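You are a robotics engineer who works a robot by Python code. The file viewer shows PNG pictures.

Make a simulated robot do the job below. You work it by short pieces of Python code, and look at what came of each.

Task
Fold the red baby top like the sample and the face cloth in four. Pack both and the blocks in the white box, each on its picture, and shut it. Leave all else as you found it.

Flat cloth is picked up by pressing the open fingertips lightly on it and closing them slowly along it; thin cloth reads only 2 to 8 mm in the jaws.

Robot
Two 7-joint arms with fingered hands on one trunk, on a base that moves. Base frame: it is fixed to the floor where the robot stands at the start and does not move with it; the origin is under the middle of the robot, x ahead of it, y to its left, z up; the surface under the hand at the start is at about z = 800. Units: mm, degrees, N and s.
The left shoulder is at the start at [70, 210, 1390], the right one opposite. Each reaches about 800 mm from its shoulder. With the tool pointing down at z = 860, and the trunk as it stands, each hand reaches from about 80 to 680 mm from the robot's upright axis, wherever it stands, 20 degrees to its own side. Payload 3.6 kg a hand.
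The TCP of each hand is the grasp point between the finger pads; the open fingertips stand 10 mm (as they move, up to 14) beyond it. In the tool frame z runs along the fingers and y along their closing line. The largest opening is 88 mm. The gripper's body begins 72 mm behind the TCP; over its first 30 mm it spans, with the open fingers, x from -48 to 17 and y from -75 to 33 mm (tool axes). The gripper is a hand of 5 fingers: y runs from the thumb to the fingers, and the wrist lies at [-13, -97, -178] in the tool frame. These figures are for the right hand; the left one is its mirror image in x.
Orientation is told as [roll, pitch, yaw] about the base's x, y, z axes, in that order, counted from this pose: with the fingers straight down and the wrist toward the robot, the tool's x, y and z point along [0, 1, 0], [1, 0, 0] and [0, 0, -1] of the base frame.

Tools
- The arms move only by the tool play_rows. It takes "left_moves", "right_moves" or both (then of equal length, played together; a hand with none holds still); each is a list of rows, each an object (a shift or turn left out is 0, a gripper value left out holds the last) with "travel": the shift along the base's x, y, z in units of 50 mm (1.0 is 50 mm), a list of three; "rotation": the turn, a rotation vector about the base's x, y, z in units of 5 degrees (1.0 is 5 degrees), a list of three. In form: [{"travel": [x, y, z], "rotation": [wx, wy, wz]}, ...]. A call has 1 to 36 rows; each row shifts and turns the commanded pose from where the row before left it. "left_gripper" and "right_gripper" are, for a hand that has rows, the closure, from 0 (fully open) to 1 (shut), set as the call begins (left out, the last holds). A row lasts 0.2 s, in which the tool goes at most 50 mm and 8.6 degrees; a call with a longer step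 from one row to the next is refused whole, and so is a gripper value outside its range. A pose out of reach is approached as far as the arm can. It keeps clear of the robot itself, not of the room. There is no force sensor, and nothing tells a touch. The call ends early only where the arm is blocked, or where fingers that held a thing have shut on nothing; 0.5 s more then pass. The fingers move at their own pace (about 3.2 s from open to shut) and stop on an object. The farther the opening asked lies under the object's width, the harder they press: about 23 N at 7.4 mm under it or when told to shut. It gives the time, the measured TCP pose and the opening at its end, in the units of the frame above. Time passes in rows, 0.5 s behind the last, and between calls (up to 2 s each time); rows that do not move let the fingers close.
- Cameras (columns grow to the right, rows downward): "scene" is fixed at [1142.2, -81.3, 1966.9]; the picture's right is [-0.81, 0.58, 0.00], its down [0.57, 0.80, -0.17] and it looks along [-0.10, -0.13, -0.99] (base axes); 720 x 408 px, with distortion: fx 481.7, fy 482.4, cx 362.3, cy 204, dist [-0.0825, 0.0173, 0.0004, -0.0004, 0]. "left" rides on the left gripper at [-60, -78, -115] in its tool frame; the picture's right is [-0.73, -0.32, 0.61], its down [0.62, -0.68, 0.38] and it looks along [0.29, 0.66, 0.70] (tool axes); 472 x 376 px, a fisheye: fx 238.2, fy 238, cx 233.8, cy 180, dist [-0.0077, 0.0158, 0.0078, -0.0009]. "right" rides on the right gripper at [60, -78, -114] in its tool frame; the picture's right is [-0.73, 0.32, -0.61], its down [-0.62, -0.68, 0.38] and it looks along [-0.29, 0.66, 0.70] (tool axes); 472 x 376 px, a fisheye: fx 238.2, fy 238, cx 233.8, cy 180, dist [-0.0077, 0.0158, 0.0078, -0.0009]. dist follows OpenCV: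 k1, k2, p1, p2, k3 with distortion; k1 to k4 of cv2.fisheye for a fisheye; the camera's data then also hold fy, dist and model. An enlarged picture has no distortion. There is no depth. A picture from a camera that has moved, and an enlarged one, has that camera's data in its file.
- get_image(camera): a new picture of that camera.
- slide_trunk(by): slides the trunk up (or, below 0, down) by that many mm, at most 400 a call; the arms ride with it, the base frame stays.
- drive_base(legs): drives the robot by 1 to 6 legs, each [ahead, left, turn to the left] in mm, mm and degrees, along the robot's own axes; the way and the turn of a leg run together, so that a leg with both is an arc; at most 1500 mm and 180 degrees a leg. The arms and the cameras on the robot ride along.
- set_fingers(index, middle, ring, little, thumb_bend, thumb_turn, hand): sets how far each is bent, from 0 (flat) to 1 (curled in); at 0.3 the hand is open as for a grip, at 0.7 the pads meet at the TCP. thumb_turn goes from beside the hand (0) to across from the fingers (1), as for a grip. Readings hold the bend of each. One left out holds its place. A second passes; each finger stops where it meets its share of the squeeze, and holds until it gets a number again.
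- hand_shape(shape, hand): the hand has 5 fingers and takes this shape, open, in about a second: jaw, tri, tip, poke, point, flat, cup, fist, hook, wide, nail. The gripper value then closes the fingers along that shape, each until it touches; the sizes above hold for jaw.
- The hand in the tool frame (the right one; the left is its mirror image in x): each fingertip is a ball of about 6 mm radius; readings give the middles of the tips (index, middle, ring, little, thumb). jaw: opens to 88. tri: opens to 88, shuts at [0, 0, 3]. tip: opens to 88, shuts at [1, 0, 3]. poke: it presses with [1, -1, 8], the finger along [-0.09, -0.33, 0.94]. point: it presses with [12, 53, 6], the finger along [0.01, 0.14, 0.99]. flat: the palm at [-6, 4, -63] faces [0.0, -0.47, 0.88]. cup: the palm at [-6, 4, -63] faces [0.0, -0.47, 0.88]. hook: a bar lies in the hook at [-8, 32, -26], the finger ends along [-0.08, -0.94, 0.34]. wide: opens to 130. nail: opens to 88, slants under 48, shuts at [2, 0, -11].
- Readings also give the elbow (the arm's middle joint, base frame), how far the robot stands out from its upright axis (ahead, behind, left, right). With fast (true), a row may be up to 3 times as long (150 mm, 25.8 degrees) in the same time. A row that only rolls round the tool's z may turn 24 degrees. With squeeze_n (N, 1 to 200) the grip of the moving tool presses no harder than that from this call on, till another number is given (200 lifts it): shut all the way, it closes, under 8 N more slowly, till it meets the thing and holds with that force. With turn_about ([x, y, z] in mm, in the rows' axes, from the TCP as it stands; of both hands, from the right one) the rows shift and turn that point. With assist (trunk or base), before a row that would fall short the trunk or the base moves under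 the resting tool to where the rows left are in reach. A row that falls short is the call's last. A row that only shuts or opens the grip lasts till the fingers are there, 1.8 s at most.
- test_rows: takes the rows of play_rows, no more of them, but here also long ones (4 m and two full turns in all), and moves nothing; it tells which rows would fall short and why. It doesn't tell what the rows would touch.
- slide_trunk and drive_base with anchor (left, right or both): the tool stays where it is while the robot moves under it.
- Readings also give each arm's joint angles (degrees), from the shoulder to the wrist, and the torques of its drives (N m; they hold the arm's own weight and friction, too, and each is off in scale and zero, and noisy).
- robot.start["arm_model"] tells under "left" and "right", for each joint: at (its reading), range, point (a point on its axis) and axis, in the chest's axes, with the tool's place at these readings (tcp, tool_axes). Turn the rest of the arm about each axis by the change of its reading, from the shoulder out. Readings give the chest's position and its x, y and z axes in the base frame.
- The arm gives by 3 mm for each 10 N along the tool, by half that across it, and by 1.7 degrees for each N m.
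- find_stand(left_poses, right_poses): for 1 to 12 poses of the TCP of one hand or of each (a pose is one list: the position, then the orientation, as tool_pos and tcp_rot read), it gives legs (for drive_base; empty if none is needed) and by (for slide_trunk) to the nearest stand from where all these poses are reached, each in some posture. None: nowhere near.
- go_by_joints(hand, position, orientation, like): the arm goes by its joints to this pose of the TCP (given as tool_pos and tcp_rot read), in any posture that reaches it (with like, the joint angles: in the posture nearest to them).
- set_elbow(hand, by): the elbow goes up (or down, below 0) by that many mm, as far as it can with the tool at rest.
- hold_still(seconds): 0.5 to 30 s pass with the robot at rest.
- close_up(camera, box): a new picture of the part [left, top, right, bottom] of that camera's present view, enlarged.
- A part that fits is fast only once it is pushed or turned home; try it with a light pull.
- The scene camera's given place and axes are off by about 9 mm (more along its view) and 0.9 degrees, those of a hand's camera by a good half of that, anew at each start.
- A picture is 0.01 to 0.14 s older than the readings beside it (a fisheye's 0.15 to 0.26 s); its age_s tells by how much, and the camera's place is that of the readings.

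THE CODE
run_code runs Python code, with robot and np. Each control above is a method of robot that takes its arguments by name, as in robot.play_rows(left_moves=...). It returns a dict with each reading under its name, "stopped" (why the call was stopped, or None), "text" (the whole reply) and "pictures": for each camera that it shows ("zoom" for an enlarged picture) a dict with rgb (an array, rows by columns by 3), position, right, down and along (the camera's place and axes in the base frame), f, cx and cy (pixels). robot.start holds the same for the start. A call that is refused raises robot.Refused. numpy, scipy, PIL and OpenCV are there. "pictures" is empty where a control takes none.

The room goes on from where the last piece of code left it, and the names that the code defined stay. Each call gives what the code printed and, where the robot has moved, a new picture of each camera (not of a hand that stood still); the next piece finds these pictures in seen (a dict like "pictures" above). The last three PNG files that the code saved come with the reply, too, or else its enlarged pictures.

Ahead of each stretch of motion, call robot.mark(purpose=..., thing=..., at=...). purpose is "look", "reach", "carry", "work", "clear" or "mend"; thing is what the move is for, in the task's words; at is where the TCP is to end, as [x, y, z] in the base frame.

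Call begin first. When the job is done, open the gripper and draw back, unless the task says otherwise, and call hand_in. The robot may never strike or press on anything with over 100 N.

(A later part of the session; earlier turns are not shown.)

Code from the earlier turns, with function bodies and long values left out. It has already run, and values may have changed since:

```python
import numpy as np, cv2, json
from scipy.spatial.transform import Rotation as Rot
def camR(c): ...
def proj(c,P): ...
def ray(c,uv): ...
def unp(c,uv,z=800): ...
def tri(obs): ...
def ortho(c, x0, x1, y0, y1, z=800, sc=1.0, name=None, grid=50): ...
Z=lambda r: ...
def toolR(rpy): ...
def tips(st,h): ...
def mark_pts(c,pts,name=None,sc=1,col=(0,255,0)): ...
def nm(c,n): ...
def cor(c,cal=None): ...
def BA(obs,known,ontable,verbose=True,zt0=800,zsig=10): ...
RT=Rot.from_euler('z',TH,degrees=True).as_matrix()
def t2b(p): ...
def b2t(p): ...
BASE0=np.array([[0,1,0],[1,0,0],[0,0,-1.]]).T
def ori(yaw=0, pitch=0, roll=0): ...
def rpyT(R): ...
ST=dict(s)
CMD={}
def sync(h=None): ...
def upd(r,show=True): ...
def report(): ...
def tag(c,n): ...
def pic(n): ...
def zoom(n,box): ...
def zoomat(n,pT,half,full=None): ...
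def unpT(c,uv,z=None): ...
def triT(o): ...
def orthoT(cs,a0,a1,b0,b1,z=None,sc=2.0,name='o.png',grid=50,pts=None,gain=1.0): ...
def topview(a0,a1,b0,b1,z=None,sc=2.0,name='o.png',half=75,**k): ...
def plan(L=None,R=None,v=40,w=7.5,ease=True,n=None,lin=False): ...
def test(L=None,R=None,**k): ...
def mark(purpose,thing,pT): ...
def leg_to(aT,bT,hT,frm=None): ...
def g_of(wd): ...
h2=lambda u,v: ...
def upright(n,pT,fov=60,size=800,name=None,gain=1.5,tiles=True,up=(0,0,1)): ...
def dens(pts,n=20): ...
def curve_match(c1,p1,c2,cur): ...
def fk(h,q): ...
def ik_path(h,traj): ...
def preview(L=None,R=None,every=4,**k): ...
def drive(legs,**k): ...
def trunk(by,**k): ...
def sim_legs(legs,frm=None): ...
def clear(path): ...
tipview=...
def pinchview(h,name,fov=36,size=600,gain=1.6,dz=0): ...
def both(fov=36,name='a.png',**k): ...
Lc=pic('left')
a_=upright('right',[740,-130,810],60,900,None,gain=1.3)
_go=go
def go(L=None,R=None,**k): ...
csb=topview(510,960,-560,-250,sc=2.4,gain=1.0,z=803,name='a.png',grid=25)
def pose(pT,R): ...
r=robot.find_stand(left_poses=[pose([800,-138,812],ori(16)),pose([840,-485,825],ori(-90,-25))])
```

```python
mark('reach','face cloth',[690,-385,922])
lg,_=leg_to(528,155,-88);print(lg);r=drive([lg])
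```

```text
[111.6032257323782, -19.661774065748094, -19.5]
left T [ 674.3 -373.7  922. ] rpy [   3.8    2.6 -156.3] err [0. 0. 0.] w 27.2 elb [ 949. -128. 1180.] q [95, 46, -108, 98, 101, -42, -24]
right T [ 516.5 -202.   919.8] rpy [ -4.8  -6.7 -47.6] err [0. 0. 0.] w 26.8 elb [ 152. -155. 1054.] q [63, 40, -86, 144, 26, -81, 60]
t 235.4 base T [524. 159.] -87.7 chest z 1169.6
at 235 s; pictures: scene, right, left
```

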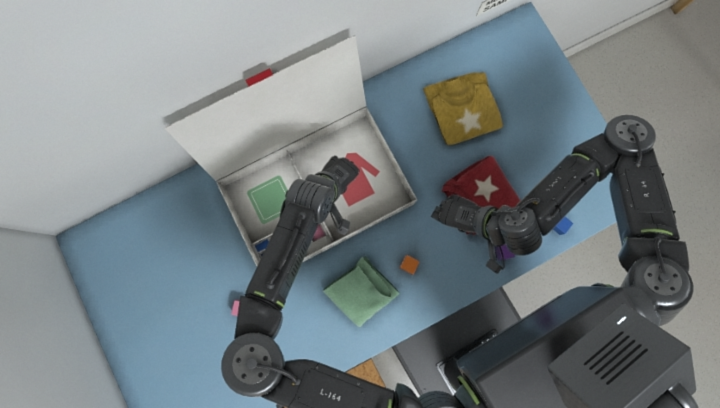

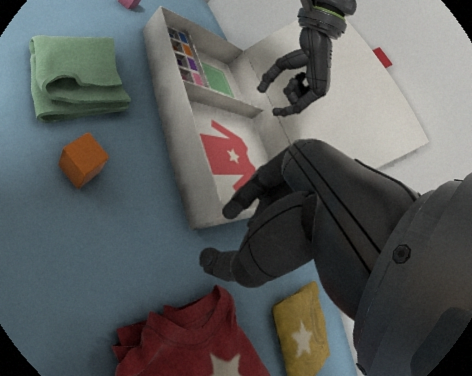

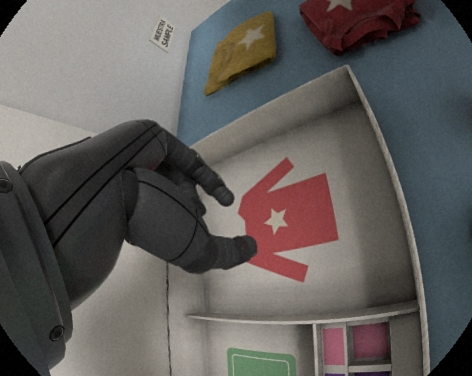

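```python
oL=ori(-165,2,8)
Lw=[([722,-215,905],ori(-162,2,6)),([731,-187,846],oL)]
r=preview(Lw,v=35)
if 'every row' in r['text']:
    mark('mend','face cloth',[731,-187,822])
    r=go(Lw,v=35,gl=g_of(26),hold=1)
    vl=tipview('left','a.png',zt=816,fov=45)
    vr=upright('right',[720,-170,815],30,900,'b.png',gain=1.3)
```

```text
left 4 q [  96.   67. -112.  126.   87.  -40.  -18.] elb [1015.  -38. 1173.] wr [ 795. -215. 1096.] 0.0
left 8 q [  87.   75. -120.  132.   71.  -32.  -21.] elb [1031.    4. 1151.] wr [ 815. -152. 1027.] 0.0
8 rows: every row is in reach
left fingertips at the last pose, as now bent (base frame): [[1105.0, -88.0, 843.0], [1125.0, -87.0, 887.0], [1129.0, -99.0, 896.0], [1131.0, -107.0, 902.0], [1143.0, -84.0, 845.0]]
left T [ 731.3 -186.   846.4] rpy [   8.1    2.1 -165. ] err [0.3 1.  0.4] w 27.2 elb [1031.    6. 1150.] q [88, 75, -120, 133, 70, -32, -20]
right T [ 517.1 -201.   920.2] rpy [ -4.8  -6.7 -47.6] err [0.6 1.  0.4] w 26.8 elb [ 151. -155. 1054.] q [63, 40, -86, 144, 26, -81, 60]
t 237.6 base T [524. 159.] -87.7 chest z 1169.3
left tips T [[713.1, -192.5, 842.6], [749.6, -180.3, 845.8]]
at 238 s; pictures: scene, left, a.png, b.png
```

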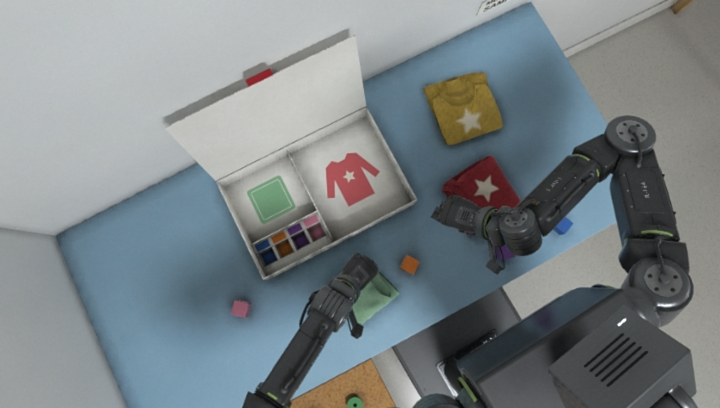

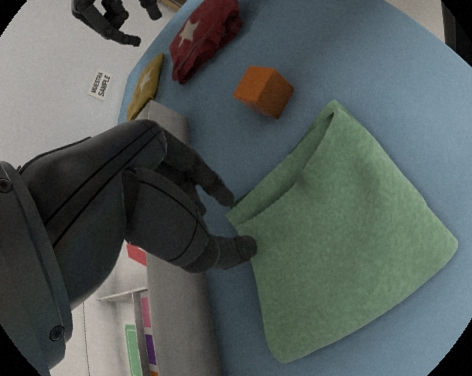

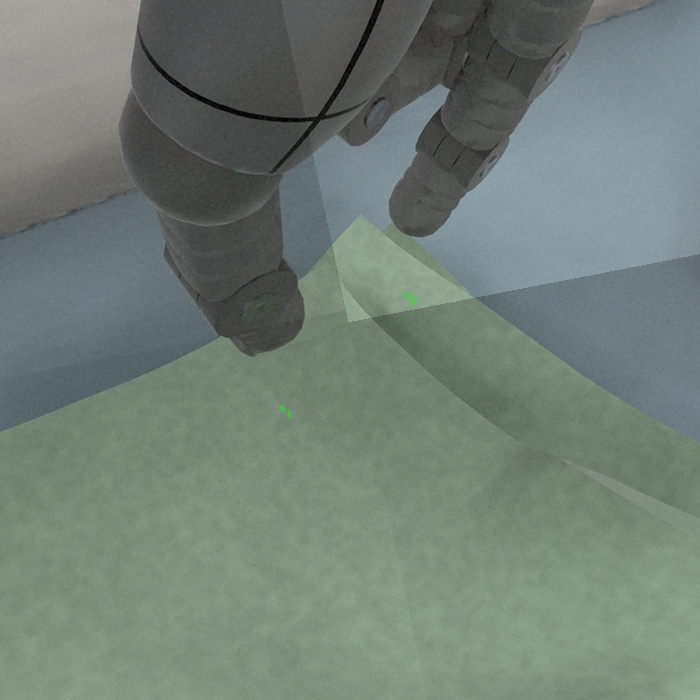

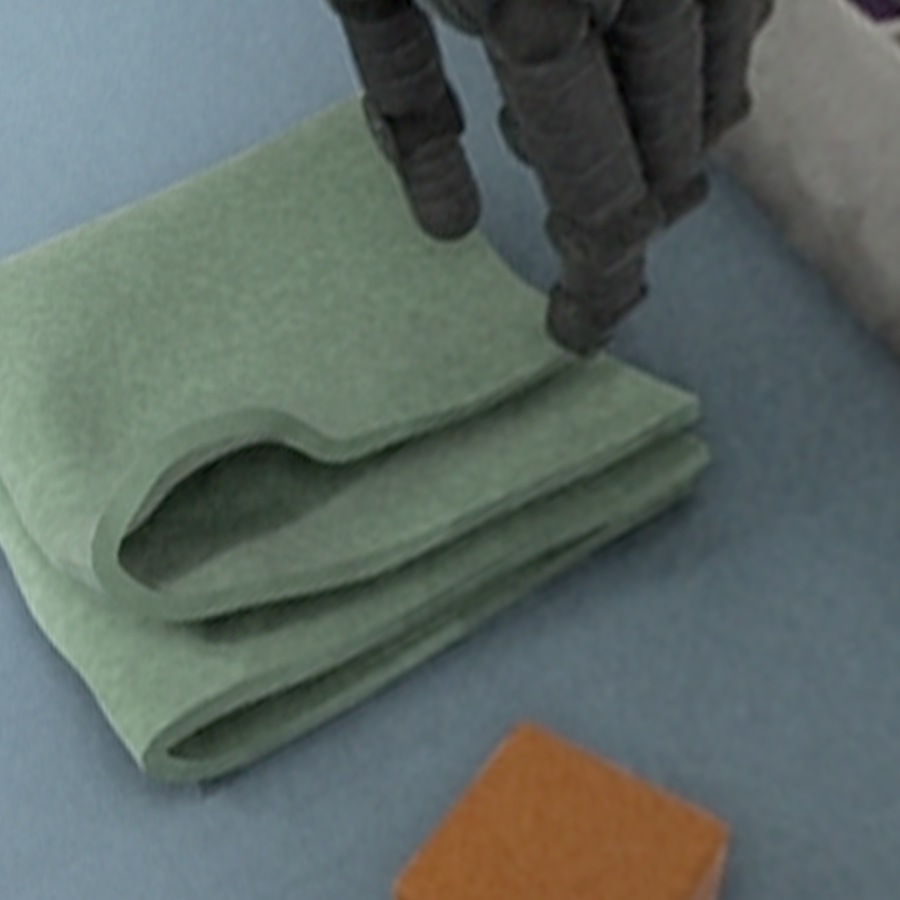

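```python
print('inner',triT([(vl,(361,215)),(vr,(699,398))]))
print('second',triT([(vl,(397,224)),(vr,(708,447))]))
print('top edge');curve_match(vl,[(345,285),(400,345),(460,402),(520,440)],vr,[(590,340),(560,358),(500,388),(420,420),(340,440),(290,412)])
print('inner edge');curve_match(vl,[(400,247),(470,298)],vr,[(699,398),(560,460),(430,527),(330,570)])
```

```text
inner (array([ 711.2, -215.8,  820.1]), [0.5, 0.5])
second (array([ 702.9, -213.7,  815.3]), [0.7, 0.7])
top edge
(345, 285) [563. 356.] (array([ 727. , -195.3,  824.4]), [0.0, 0.0])
(400, 345) [484. 394.] (array([ 724.6, -178.3,  822.1]), [0.2, 0.2])
(460, 402) [400. 425.] (array([ 722.3, -161.2,  822.1]), [0.0, 0.0])
(520, 440) [328. 433.] (array([ 720.1, -147. ,  826.7]), [0.0, 0.0])
inner edge
(400, 247) [636. 426.] (array([ 709. , -202.3,  819.8]), [0.1, 0.1])
(470, 298) [547. 467.] (array([ 704.6, -182.5,  820.1]), [0.1, 0.1])
at 238 s; pictures: none, as the robot has not moved
```

```python
r=go([([731,-185,821.5],ori(-165,-4,8))],v=10,w=3,hold=1)
yv=RT.T@CMD['left'][1][:,1];p1=np.array([731,-185,821.5])-12*np.array([yv[0],yv[1],0])
r=go([(p1,None)],gl=1,n=4,ease=False,hold=5)
vl=pinchview('left','a.png',fov=50);vr=upright('right',[730,-170,818],30,900,'b.png',gain=1.3)
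```

```text
left T [ 731.7 -184.   823.2] rpy [   8.1   -3.9 -165. ] err [0.7 1.  1.7] w 27.2 elb [1033.   12. 1143.] q [83, 76, -122, 129, 75, -21, -30]
right T [ 517.1 -200.9  920.2] rpy [ -4.8  -6.7 -47.6] err [0.6 1.1 0.4] w 26.8 elb [ 151. -155. 1054.] q [63, 40, -86, 144, 26, -81, 60]
t 238.8 base T [524. 159.] -87.7 chest z 1169.3
left T [ 742.8 -180.6  822.9] rpy [   8.    -3.9 -165. ] err [0.2 1.3 1.4] w 0.0 elb [1035.   24. 1144.] q [84, 78, -122, 129, 80, -22, -36]
right T [ 517.  -200.9  920.2] rpy [ -4.8  -6.7 -47.6] err [0.5 1.1 0.4] w 26.8 elb [ 151. -155. 1054.] q [63, 40, -86, 144, 26, -81, 60]
t 241.2 base T [524. 159.] -87.7 chest z 1169.3
at 241 s; pictures: scene, left, a.png, b.png
```

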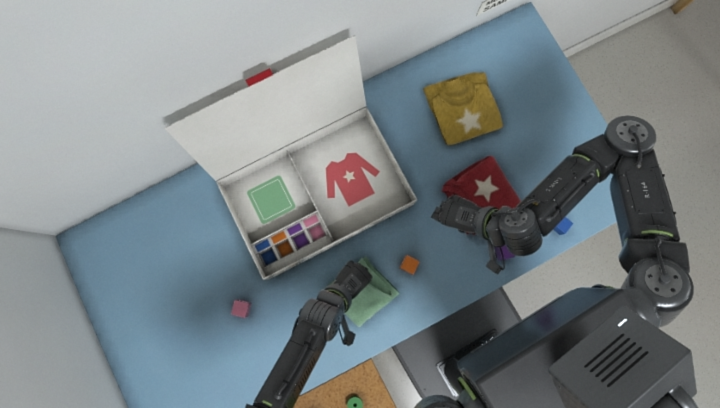

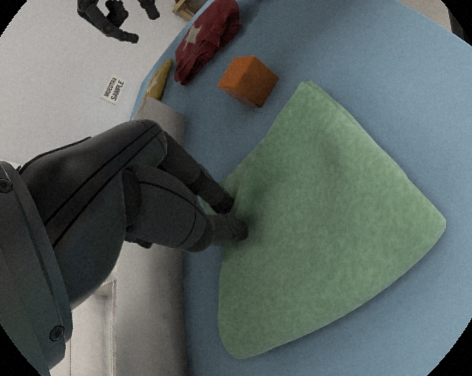

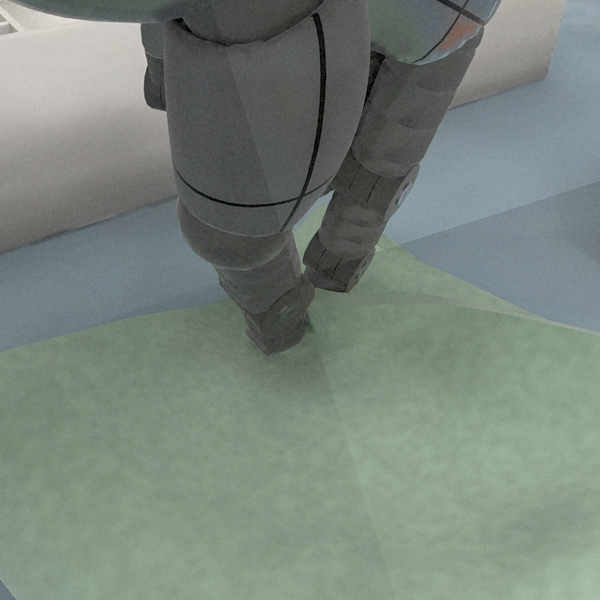

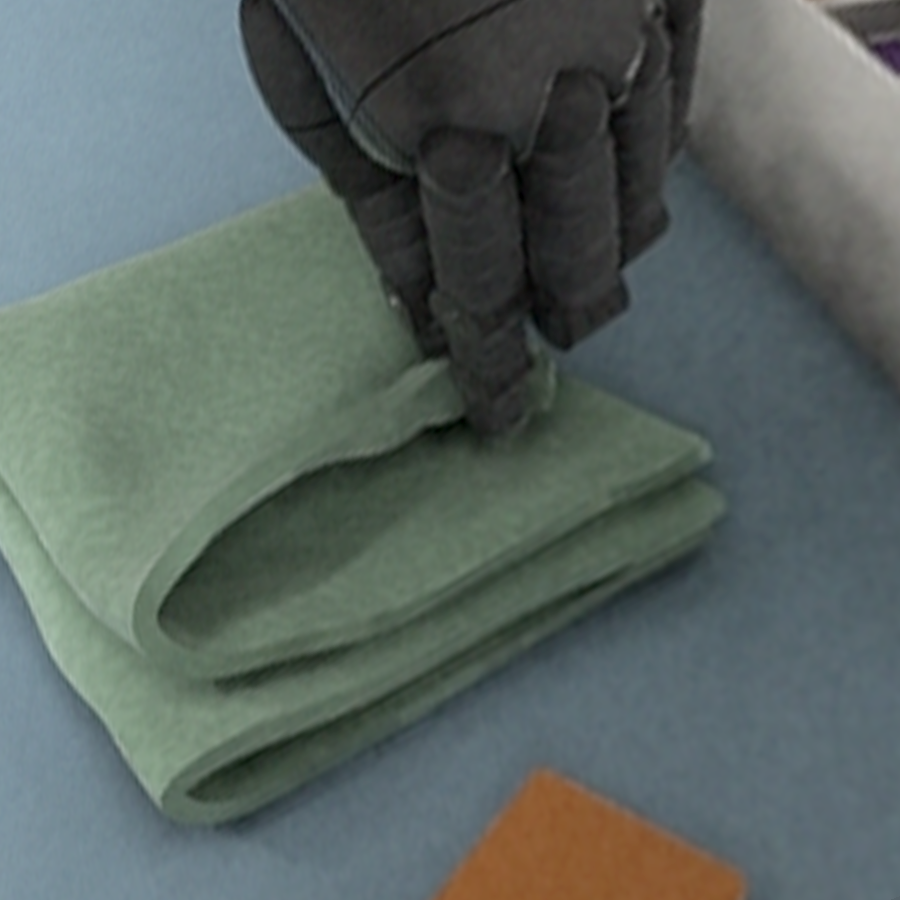

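```python
mark('mend','face cloth',[723,-192,827])
r=go([([740,-184,846],None),([729,-190,843],None),([722,-193,828],None)],v=8,hold=1)
vr=upright('right',[730,-170,818],30,900,'b.png',gain=1.3)
cs=topview(620,900,-280,-40,sc=3,gain=1.1,z=812)
Lc=pic('left');orthoT(Lc,640,880,-260,-40,z=812,sc=3,name='a.png',gain=1.2,grid=25);
```

```text
left T [ 722.7 -192.2  828.5] rpy [   8.    -3.9 -165. ] err [0.7 0.8 0.5] w 0.0 elb [1029.    3. 1141.] q [83, 74, -120, 129, 74, -22, -26]
right T [ 517.1 -200.9  920.3] rpy [ -4.8  -6.7 -47.6] err [0.6 1.1 0.5] w 26.8 elb [ 151. -155. 1054.] q [63, 40, -86, 144, 26, -81, 60]
t 243.5 base T [524. 159.] -87.7 chest z 1169.3
at 244 s; pictures: scene, left, b.png, o.png, a.png
```

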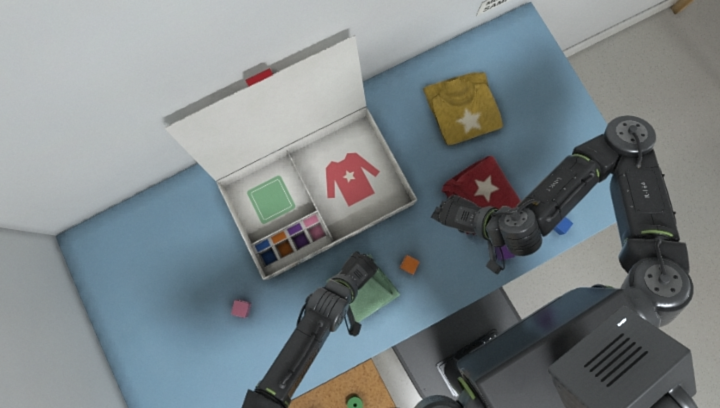

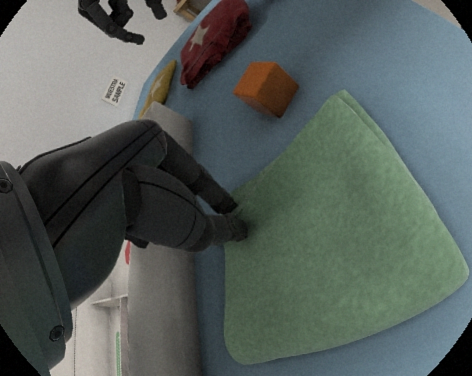

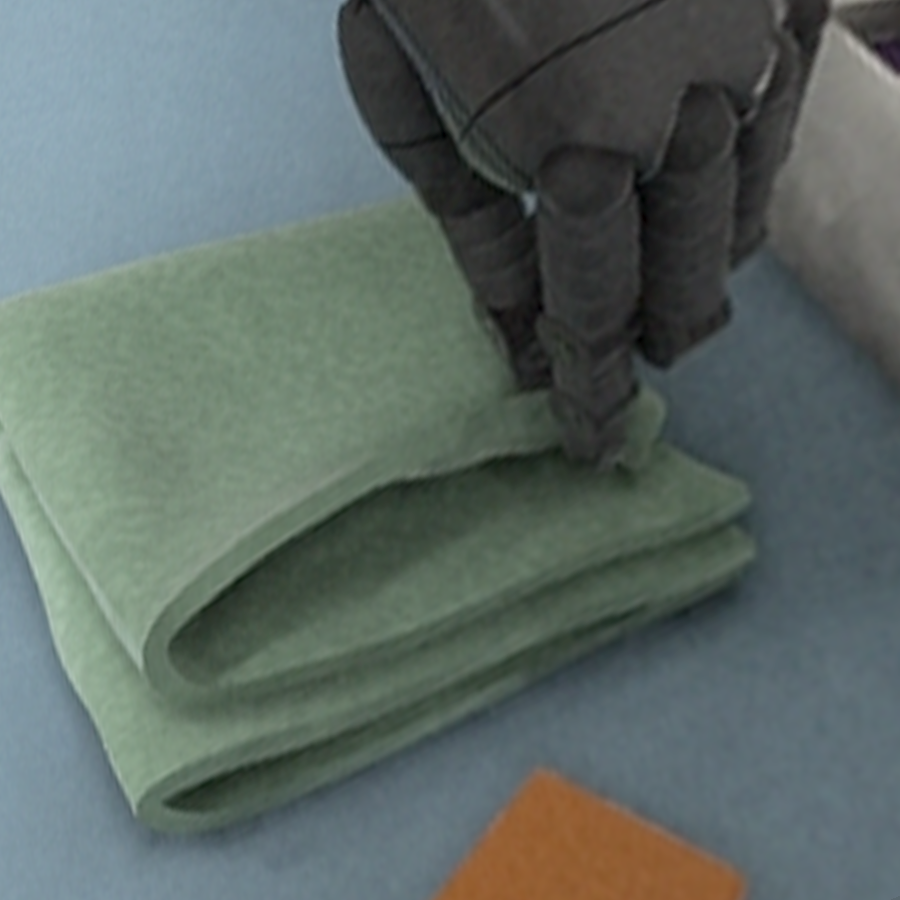

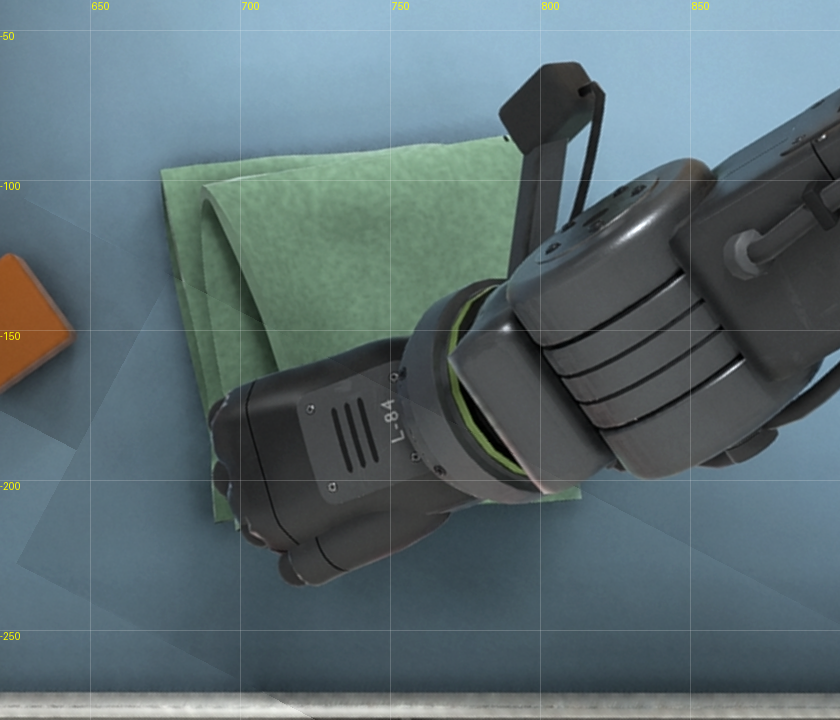

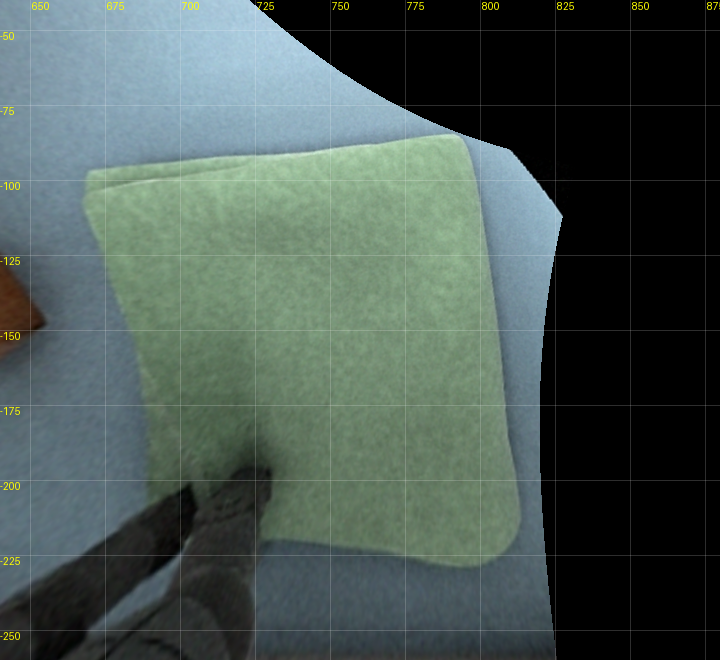

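```python
mark('clear','face cloth',[722,-193,850])
r=go([([720,-193,831],None)],gl=g_of(22),n=1,hold=3,show=False)
mark('reach','face cloth',[797,-148,850])
oL=ori(-172.5,-11,8)
r=go([([722,-192,852],None),([775,-160,866],ori(-170,-9,8)),([797,-148,850],oL)],gl=g_of(38),v=20,hold=2)
vl=tipview('left','a.png',zt=815,fov=55)
vr=upright('right',[740,-160,818],34,900,'b.png',gain=1.3)
cs=topview(620,900,-280,-40,sc=3,gain=1.1,z=815)
```

```text
left T [ 797.7 -147.3  850.4] rpy [   8.3  -11.2 -172.5] err [0.7 0.7 0.4] w 37.2 elb [1045.  106. 1155.] q [84, 94, -119, 126, 125, -34, -91]
right T [ 517.3 -201.1  920.2] rpy [ -4.8  -6.7 -47.6] err [0.8 0.9 0.4] w 26.8 elb [ 151. -155. 1054.] q [63, 40, -86, 144, 26, -81, 60]
t 246.8 base T [524. 159.] -87.7 chest z 1169.3
left tips T [[773.4, -150.8, 852.0], [822.0, -143.8, 843.0]]
at 247 s; pictures: scene, left, a.png, b.png, o.png
```

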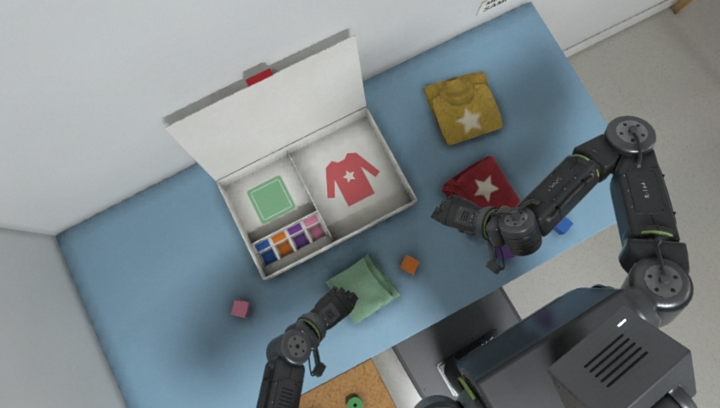

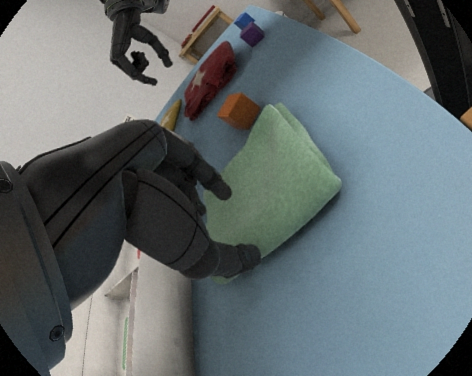

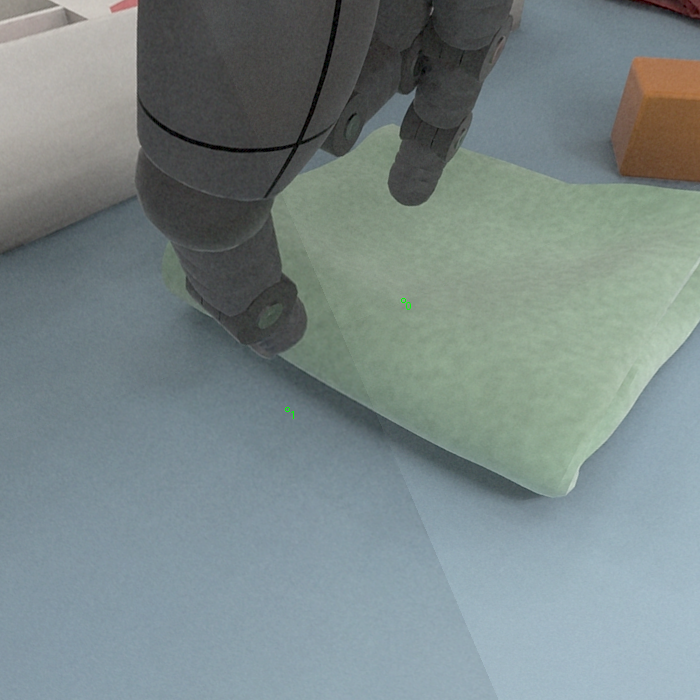

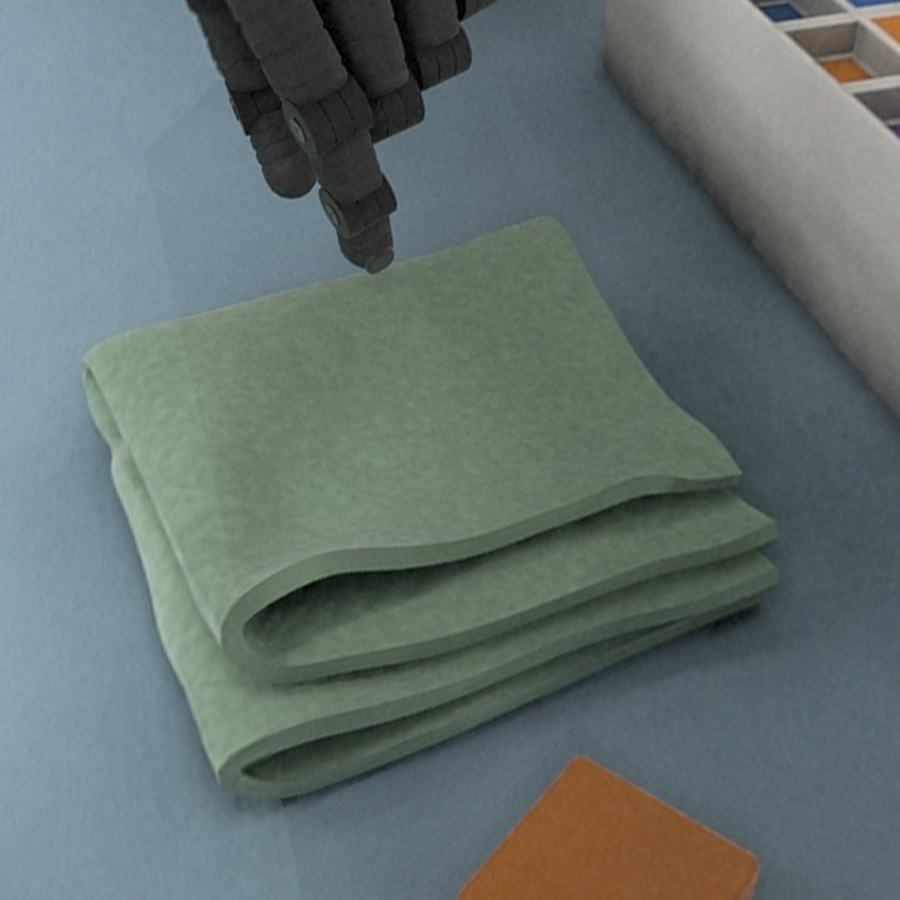

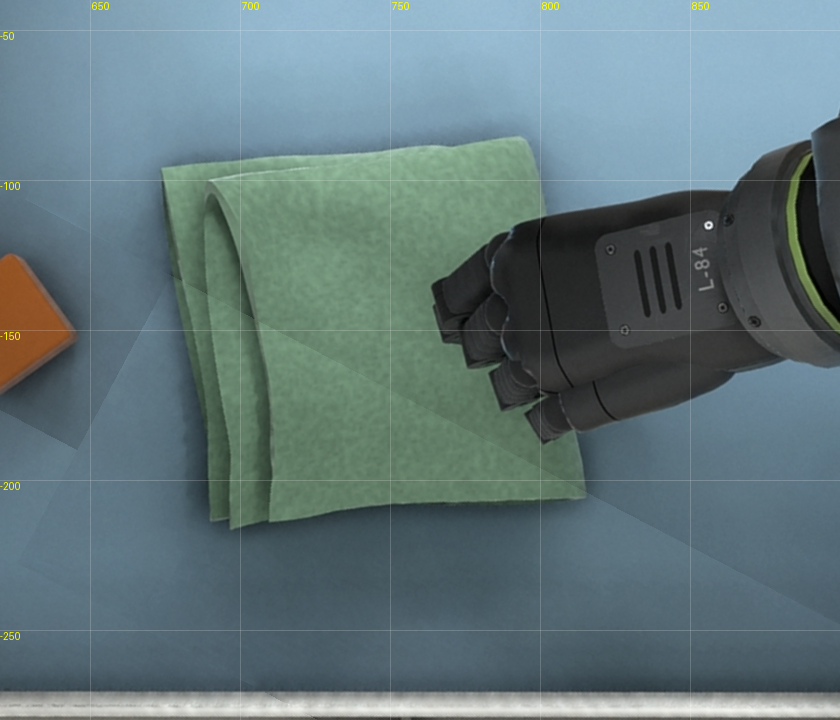

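```python
r=go([([796.5,-148.5,812],None)],v=12,hold=1)
r=go([(None,None)],gl=1,n=1,hold=3)
mark('carry','face cloth',[770,-165,940])
r=go([([790,-149,850],None),([770,-152,905],ori(-173,-6,10)),([758,-165,950],ori(-175,0,12))],v=18,hold=1)
vr=upright('right',[750,-160,890],45,900,'b.png',gain=1.3)
vl=upright('left',[755,-165,890],70,800,'a.png',gain=1.3)
```

```text
left T [ 797.7 -147.7  815.3] rpy [   8.4  -11.  -172.5] err [1.2 0.8 3.3] w 37.8 elb [1045.   82. 1149.] q [80, 89, -122, 121, 131, -29, -100]
right T [ 517.2 -200.4  920.5] rpy [ -4.8  -6.8 -47.6] err [0.7 1.6 0.7] w 26.8 elb [ 151. -155. 1054.] q [63, 40, -86, 144, 26, -81, 60]
t 248.1 base T [524. 159.] -87.7 chest z 1169.4
left T [ 796.4 -148.3  814.6] rpy [   8.1  -11.3 -172.4] err [-0.1  0.2  2.6] w 9.6 elb [1044.   81. 1149.] q [80, 89, -122, 121, 132, -29, -101]
right T [ 516.9 -200.9  920.2] rpy [ -4.8  -6.7 -47.6] err [0.4 1.1 0.4] w 26.8 elb [ 151. -155. 1054.] q [63, 40, -86, 144, 26, -81, 60]
t 252.1 base T [524. 159.] -87.7 chest z 1169.2
left T [ 758.3 -164.2  950.4] rpy [  12.3    0.  -174.9] err [0.3 0.8 0.4] w 8.6 elb [1045.   88. 1164.] q [90, 92, -100, 141, 100, -48, -49]
right T [ 517.3 -201.   920.2] rpy [ -4.8  -6.7 -47.6] err [0.8 1.  0.4] w 26.8 elb [ 151. -155. 1054.] q [63, 40, -86, 144, 26, -81, 60]
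t 255.2 base T [524. 159.] -87.7 chest z 1169.2
at 256 s; pictures: scene, left, b.png, a.png
```

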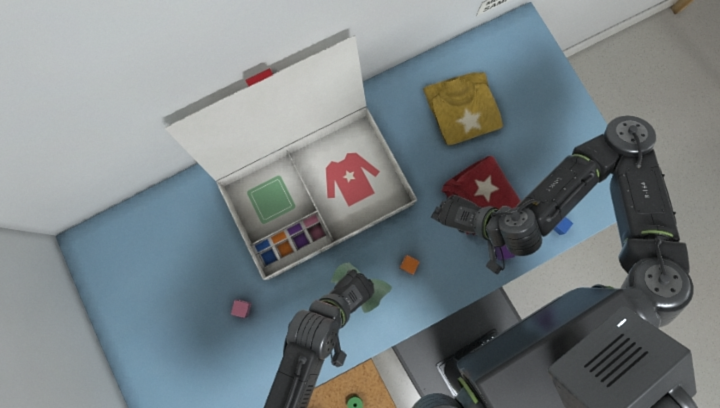

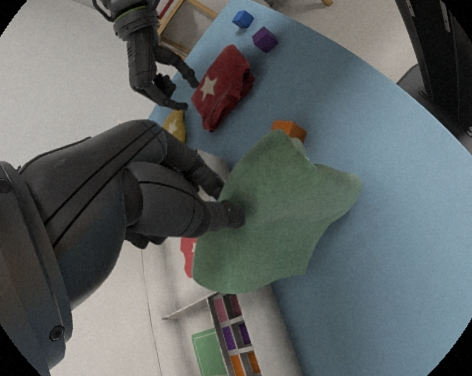

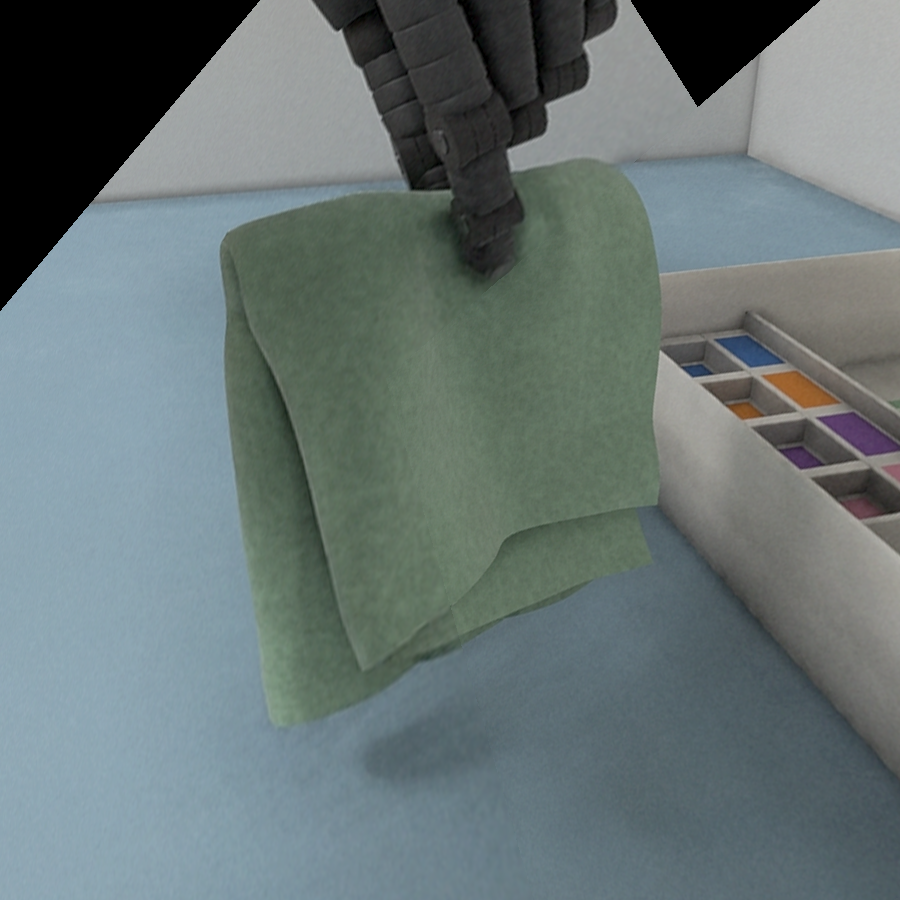

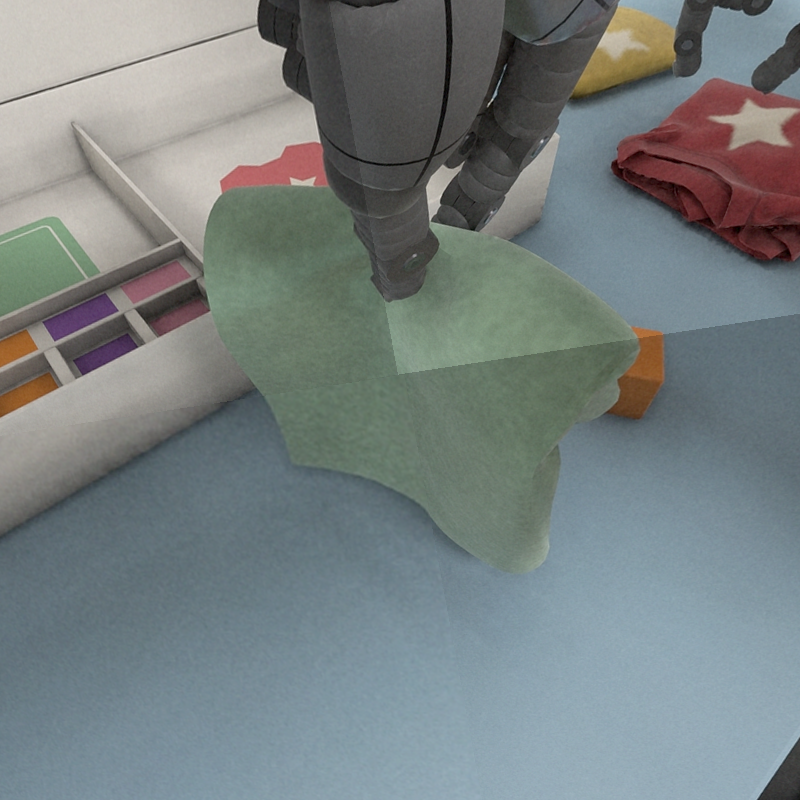

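```python
Lw=[([750,-205,992],ori(-177,3,14)),([736,-335,995],ori(-180,6,14)),([728,-432,972],ori(-184,10,12)),([742,-440,935],ori(-186,14,10)),([792,-440,913],ori(-187,17,9)),([848,-440,872],ori(-187,20,8)),([881,-440,830],ori(-187,22,8))]
r=preview(Lw,v=22)
if 'every row' in r['text']:
    mark('carry','face cloth',[881,-440,830])
    r=go(Lw,v=22,hold=1)
    cs=topview(720,960,-560,-330,sc=3.4,gain=1.1,z=815)
    vl=upright('left',[840,-440,815],80,800,'a.png',gain=1.3)
```

```text
left 4 q [ 95.  80. -94. 132. 104. -56. -46.] elb [1037.   26. 1174.] wr [ 833. -183. 1174.] 0.0
left 8 q [ 95.  65. -94. 114. 107. -58. -53.] elb [1009.  -49. 1180.] wr [ 819. -272. 1179.] 0.0
left 12 q [ 94.  48. -94.  88. 112. -64. -65.] elb [ 955. -122. 1181.] wr [ 802. -371. 1176.] 0.0
left 16 q [ 89.  37. -96.  69. 112. -67. -76.] elb [ 910. -159. 1163.] wr [ 794. -427. 1132.] 0.0
left 20 q [ 86.  40. -98.  61. 111. -69. -87.] elb [ 921. -150. 1149.] wr [ 854. -430. 1097.] 0.0
left 24 q [  81.   39. -100.   50.  111.  -67.  -98.] elb [ 916. -150. 1122.] wr [ 901. -431. 1040.] 0.0
left 25 q [  80.   38. -100.   48.  111.  -66.  -99.] elb [ 914. -151. 1117.] wr [ 906. -431. 1031.] 0.0
25 rows: every row is in reach
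left fingertips at the last pose, as now bent (base frame): [[1218.0, -354.0, 820.0], [1217.0, -354.0, 876.0], [1213.0, -366.0, 885.0], [1209.0, -375.0, 890.0], [1233.0, -358.0, 827.0]]
left T [ 879.4 -439.2  830.9] rpy [  8.2  22.  172.9] err [-1.6  0.8  0.9] w 8.4 elb [ 920. -148. 1121.] q [80, 40, -101, 51, 112, -66, -98]
right T [ 516.4 -200.5  920.5] rpy [ -4.8  -6.8 -47.6] err [-0.1  1.5  0.7] w 26.8 elb [ 152. -156. 1054.] q [63, 40, -86, 144, 26, -81, 61]
t 261.8 base T [524. 159.] -87.7 chest z 1168.1
at 262 s; pictures: scene, left, o.png, a.png
```

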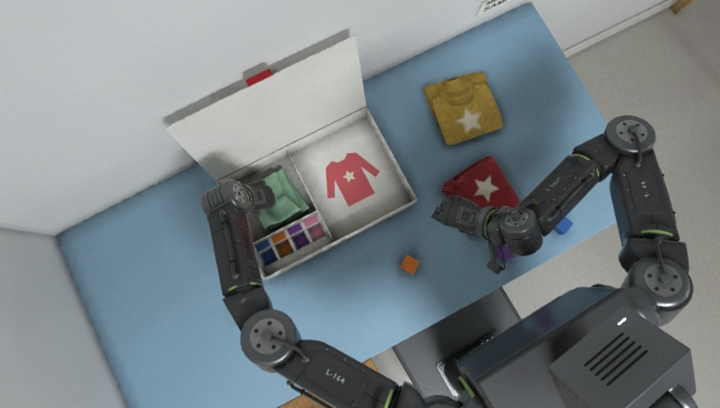

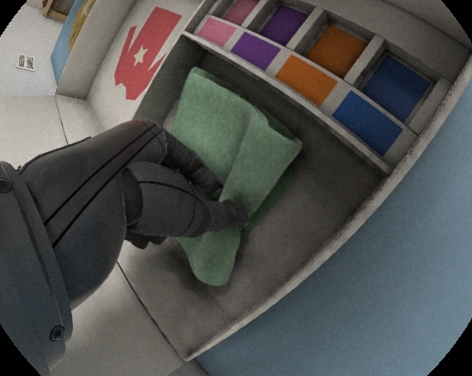

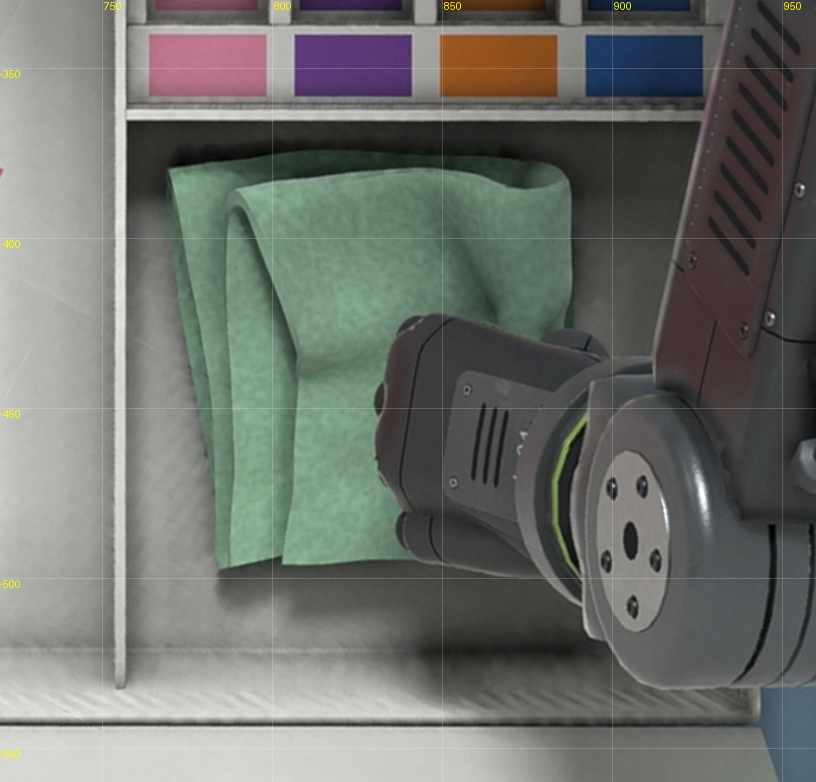

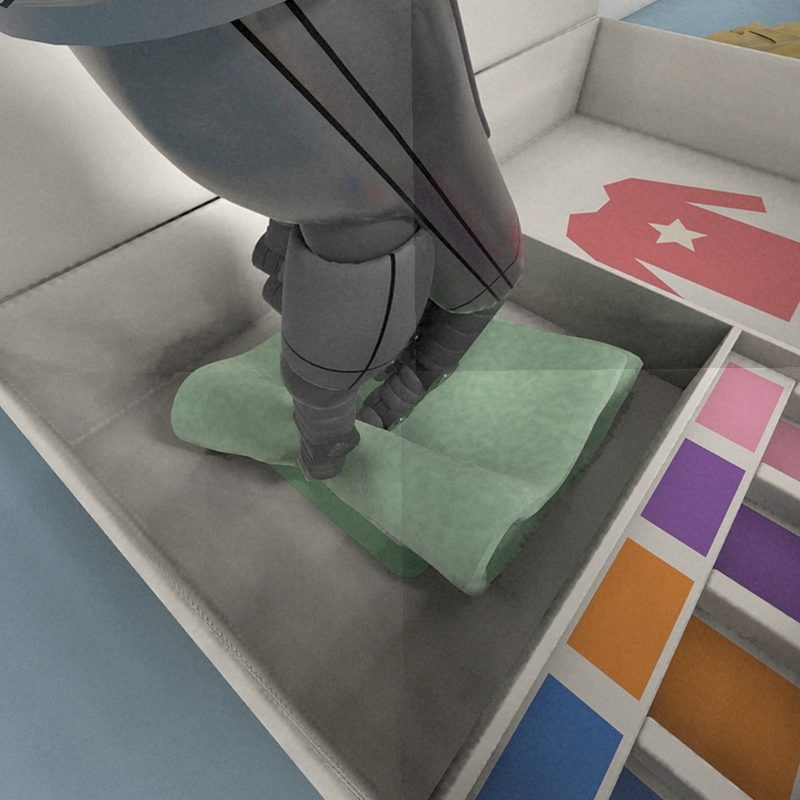

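```python
report()
topview(150,1100,-620,20,z=820,sc=1.2)
```

```text
left T [ 879.4 -439.2  830.9] rpy [  8.2  22.  172.9] err [-1.6  0.8  0.9] w 8.4 elb [ 920. -148. 1121.] q [80, 40, -101, 51, 112, -66, -98]
right T [ 516.4 -200.5  920.5] rpy [ -4.8  -6.8 -47.6] err [-0.1  1.5  0.7] w 26.8 elb [ 152. -156. 1054.] q [63, 40, -86, 144, 26, -81, 61]
t 261.8 base T [524. 159.] -87.7 chest z 1168.1
at 262 s; pictures: o.png
```

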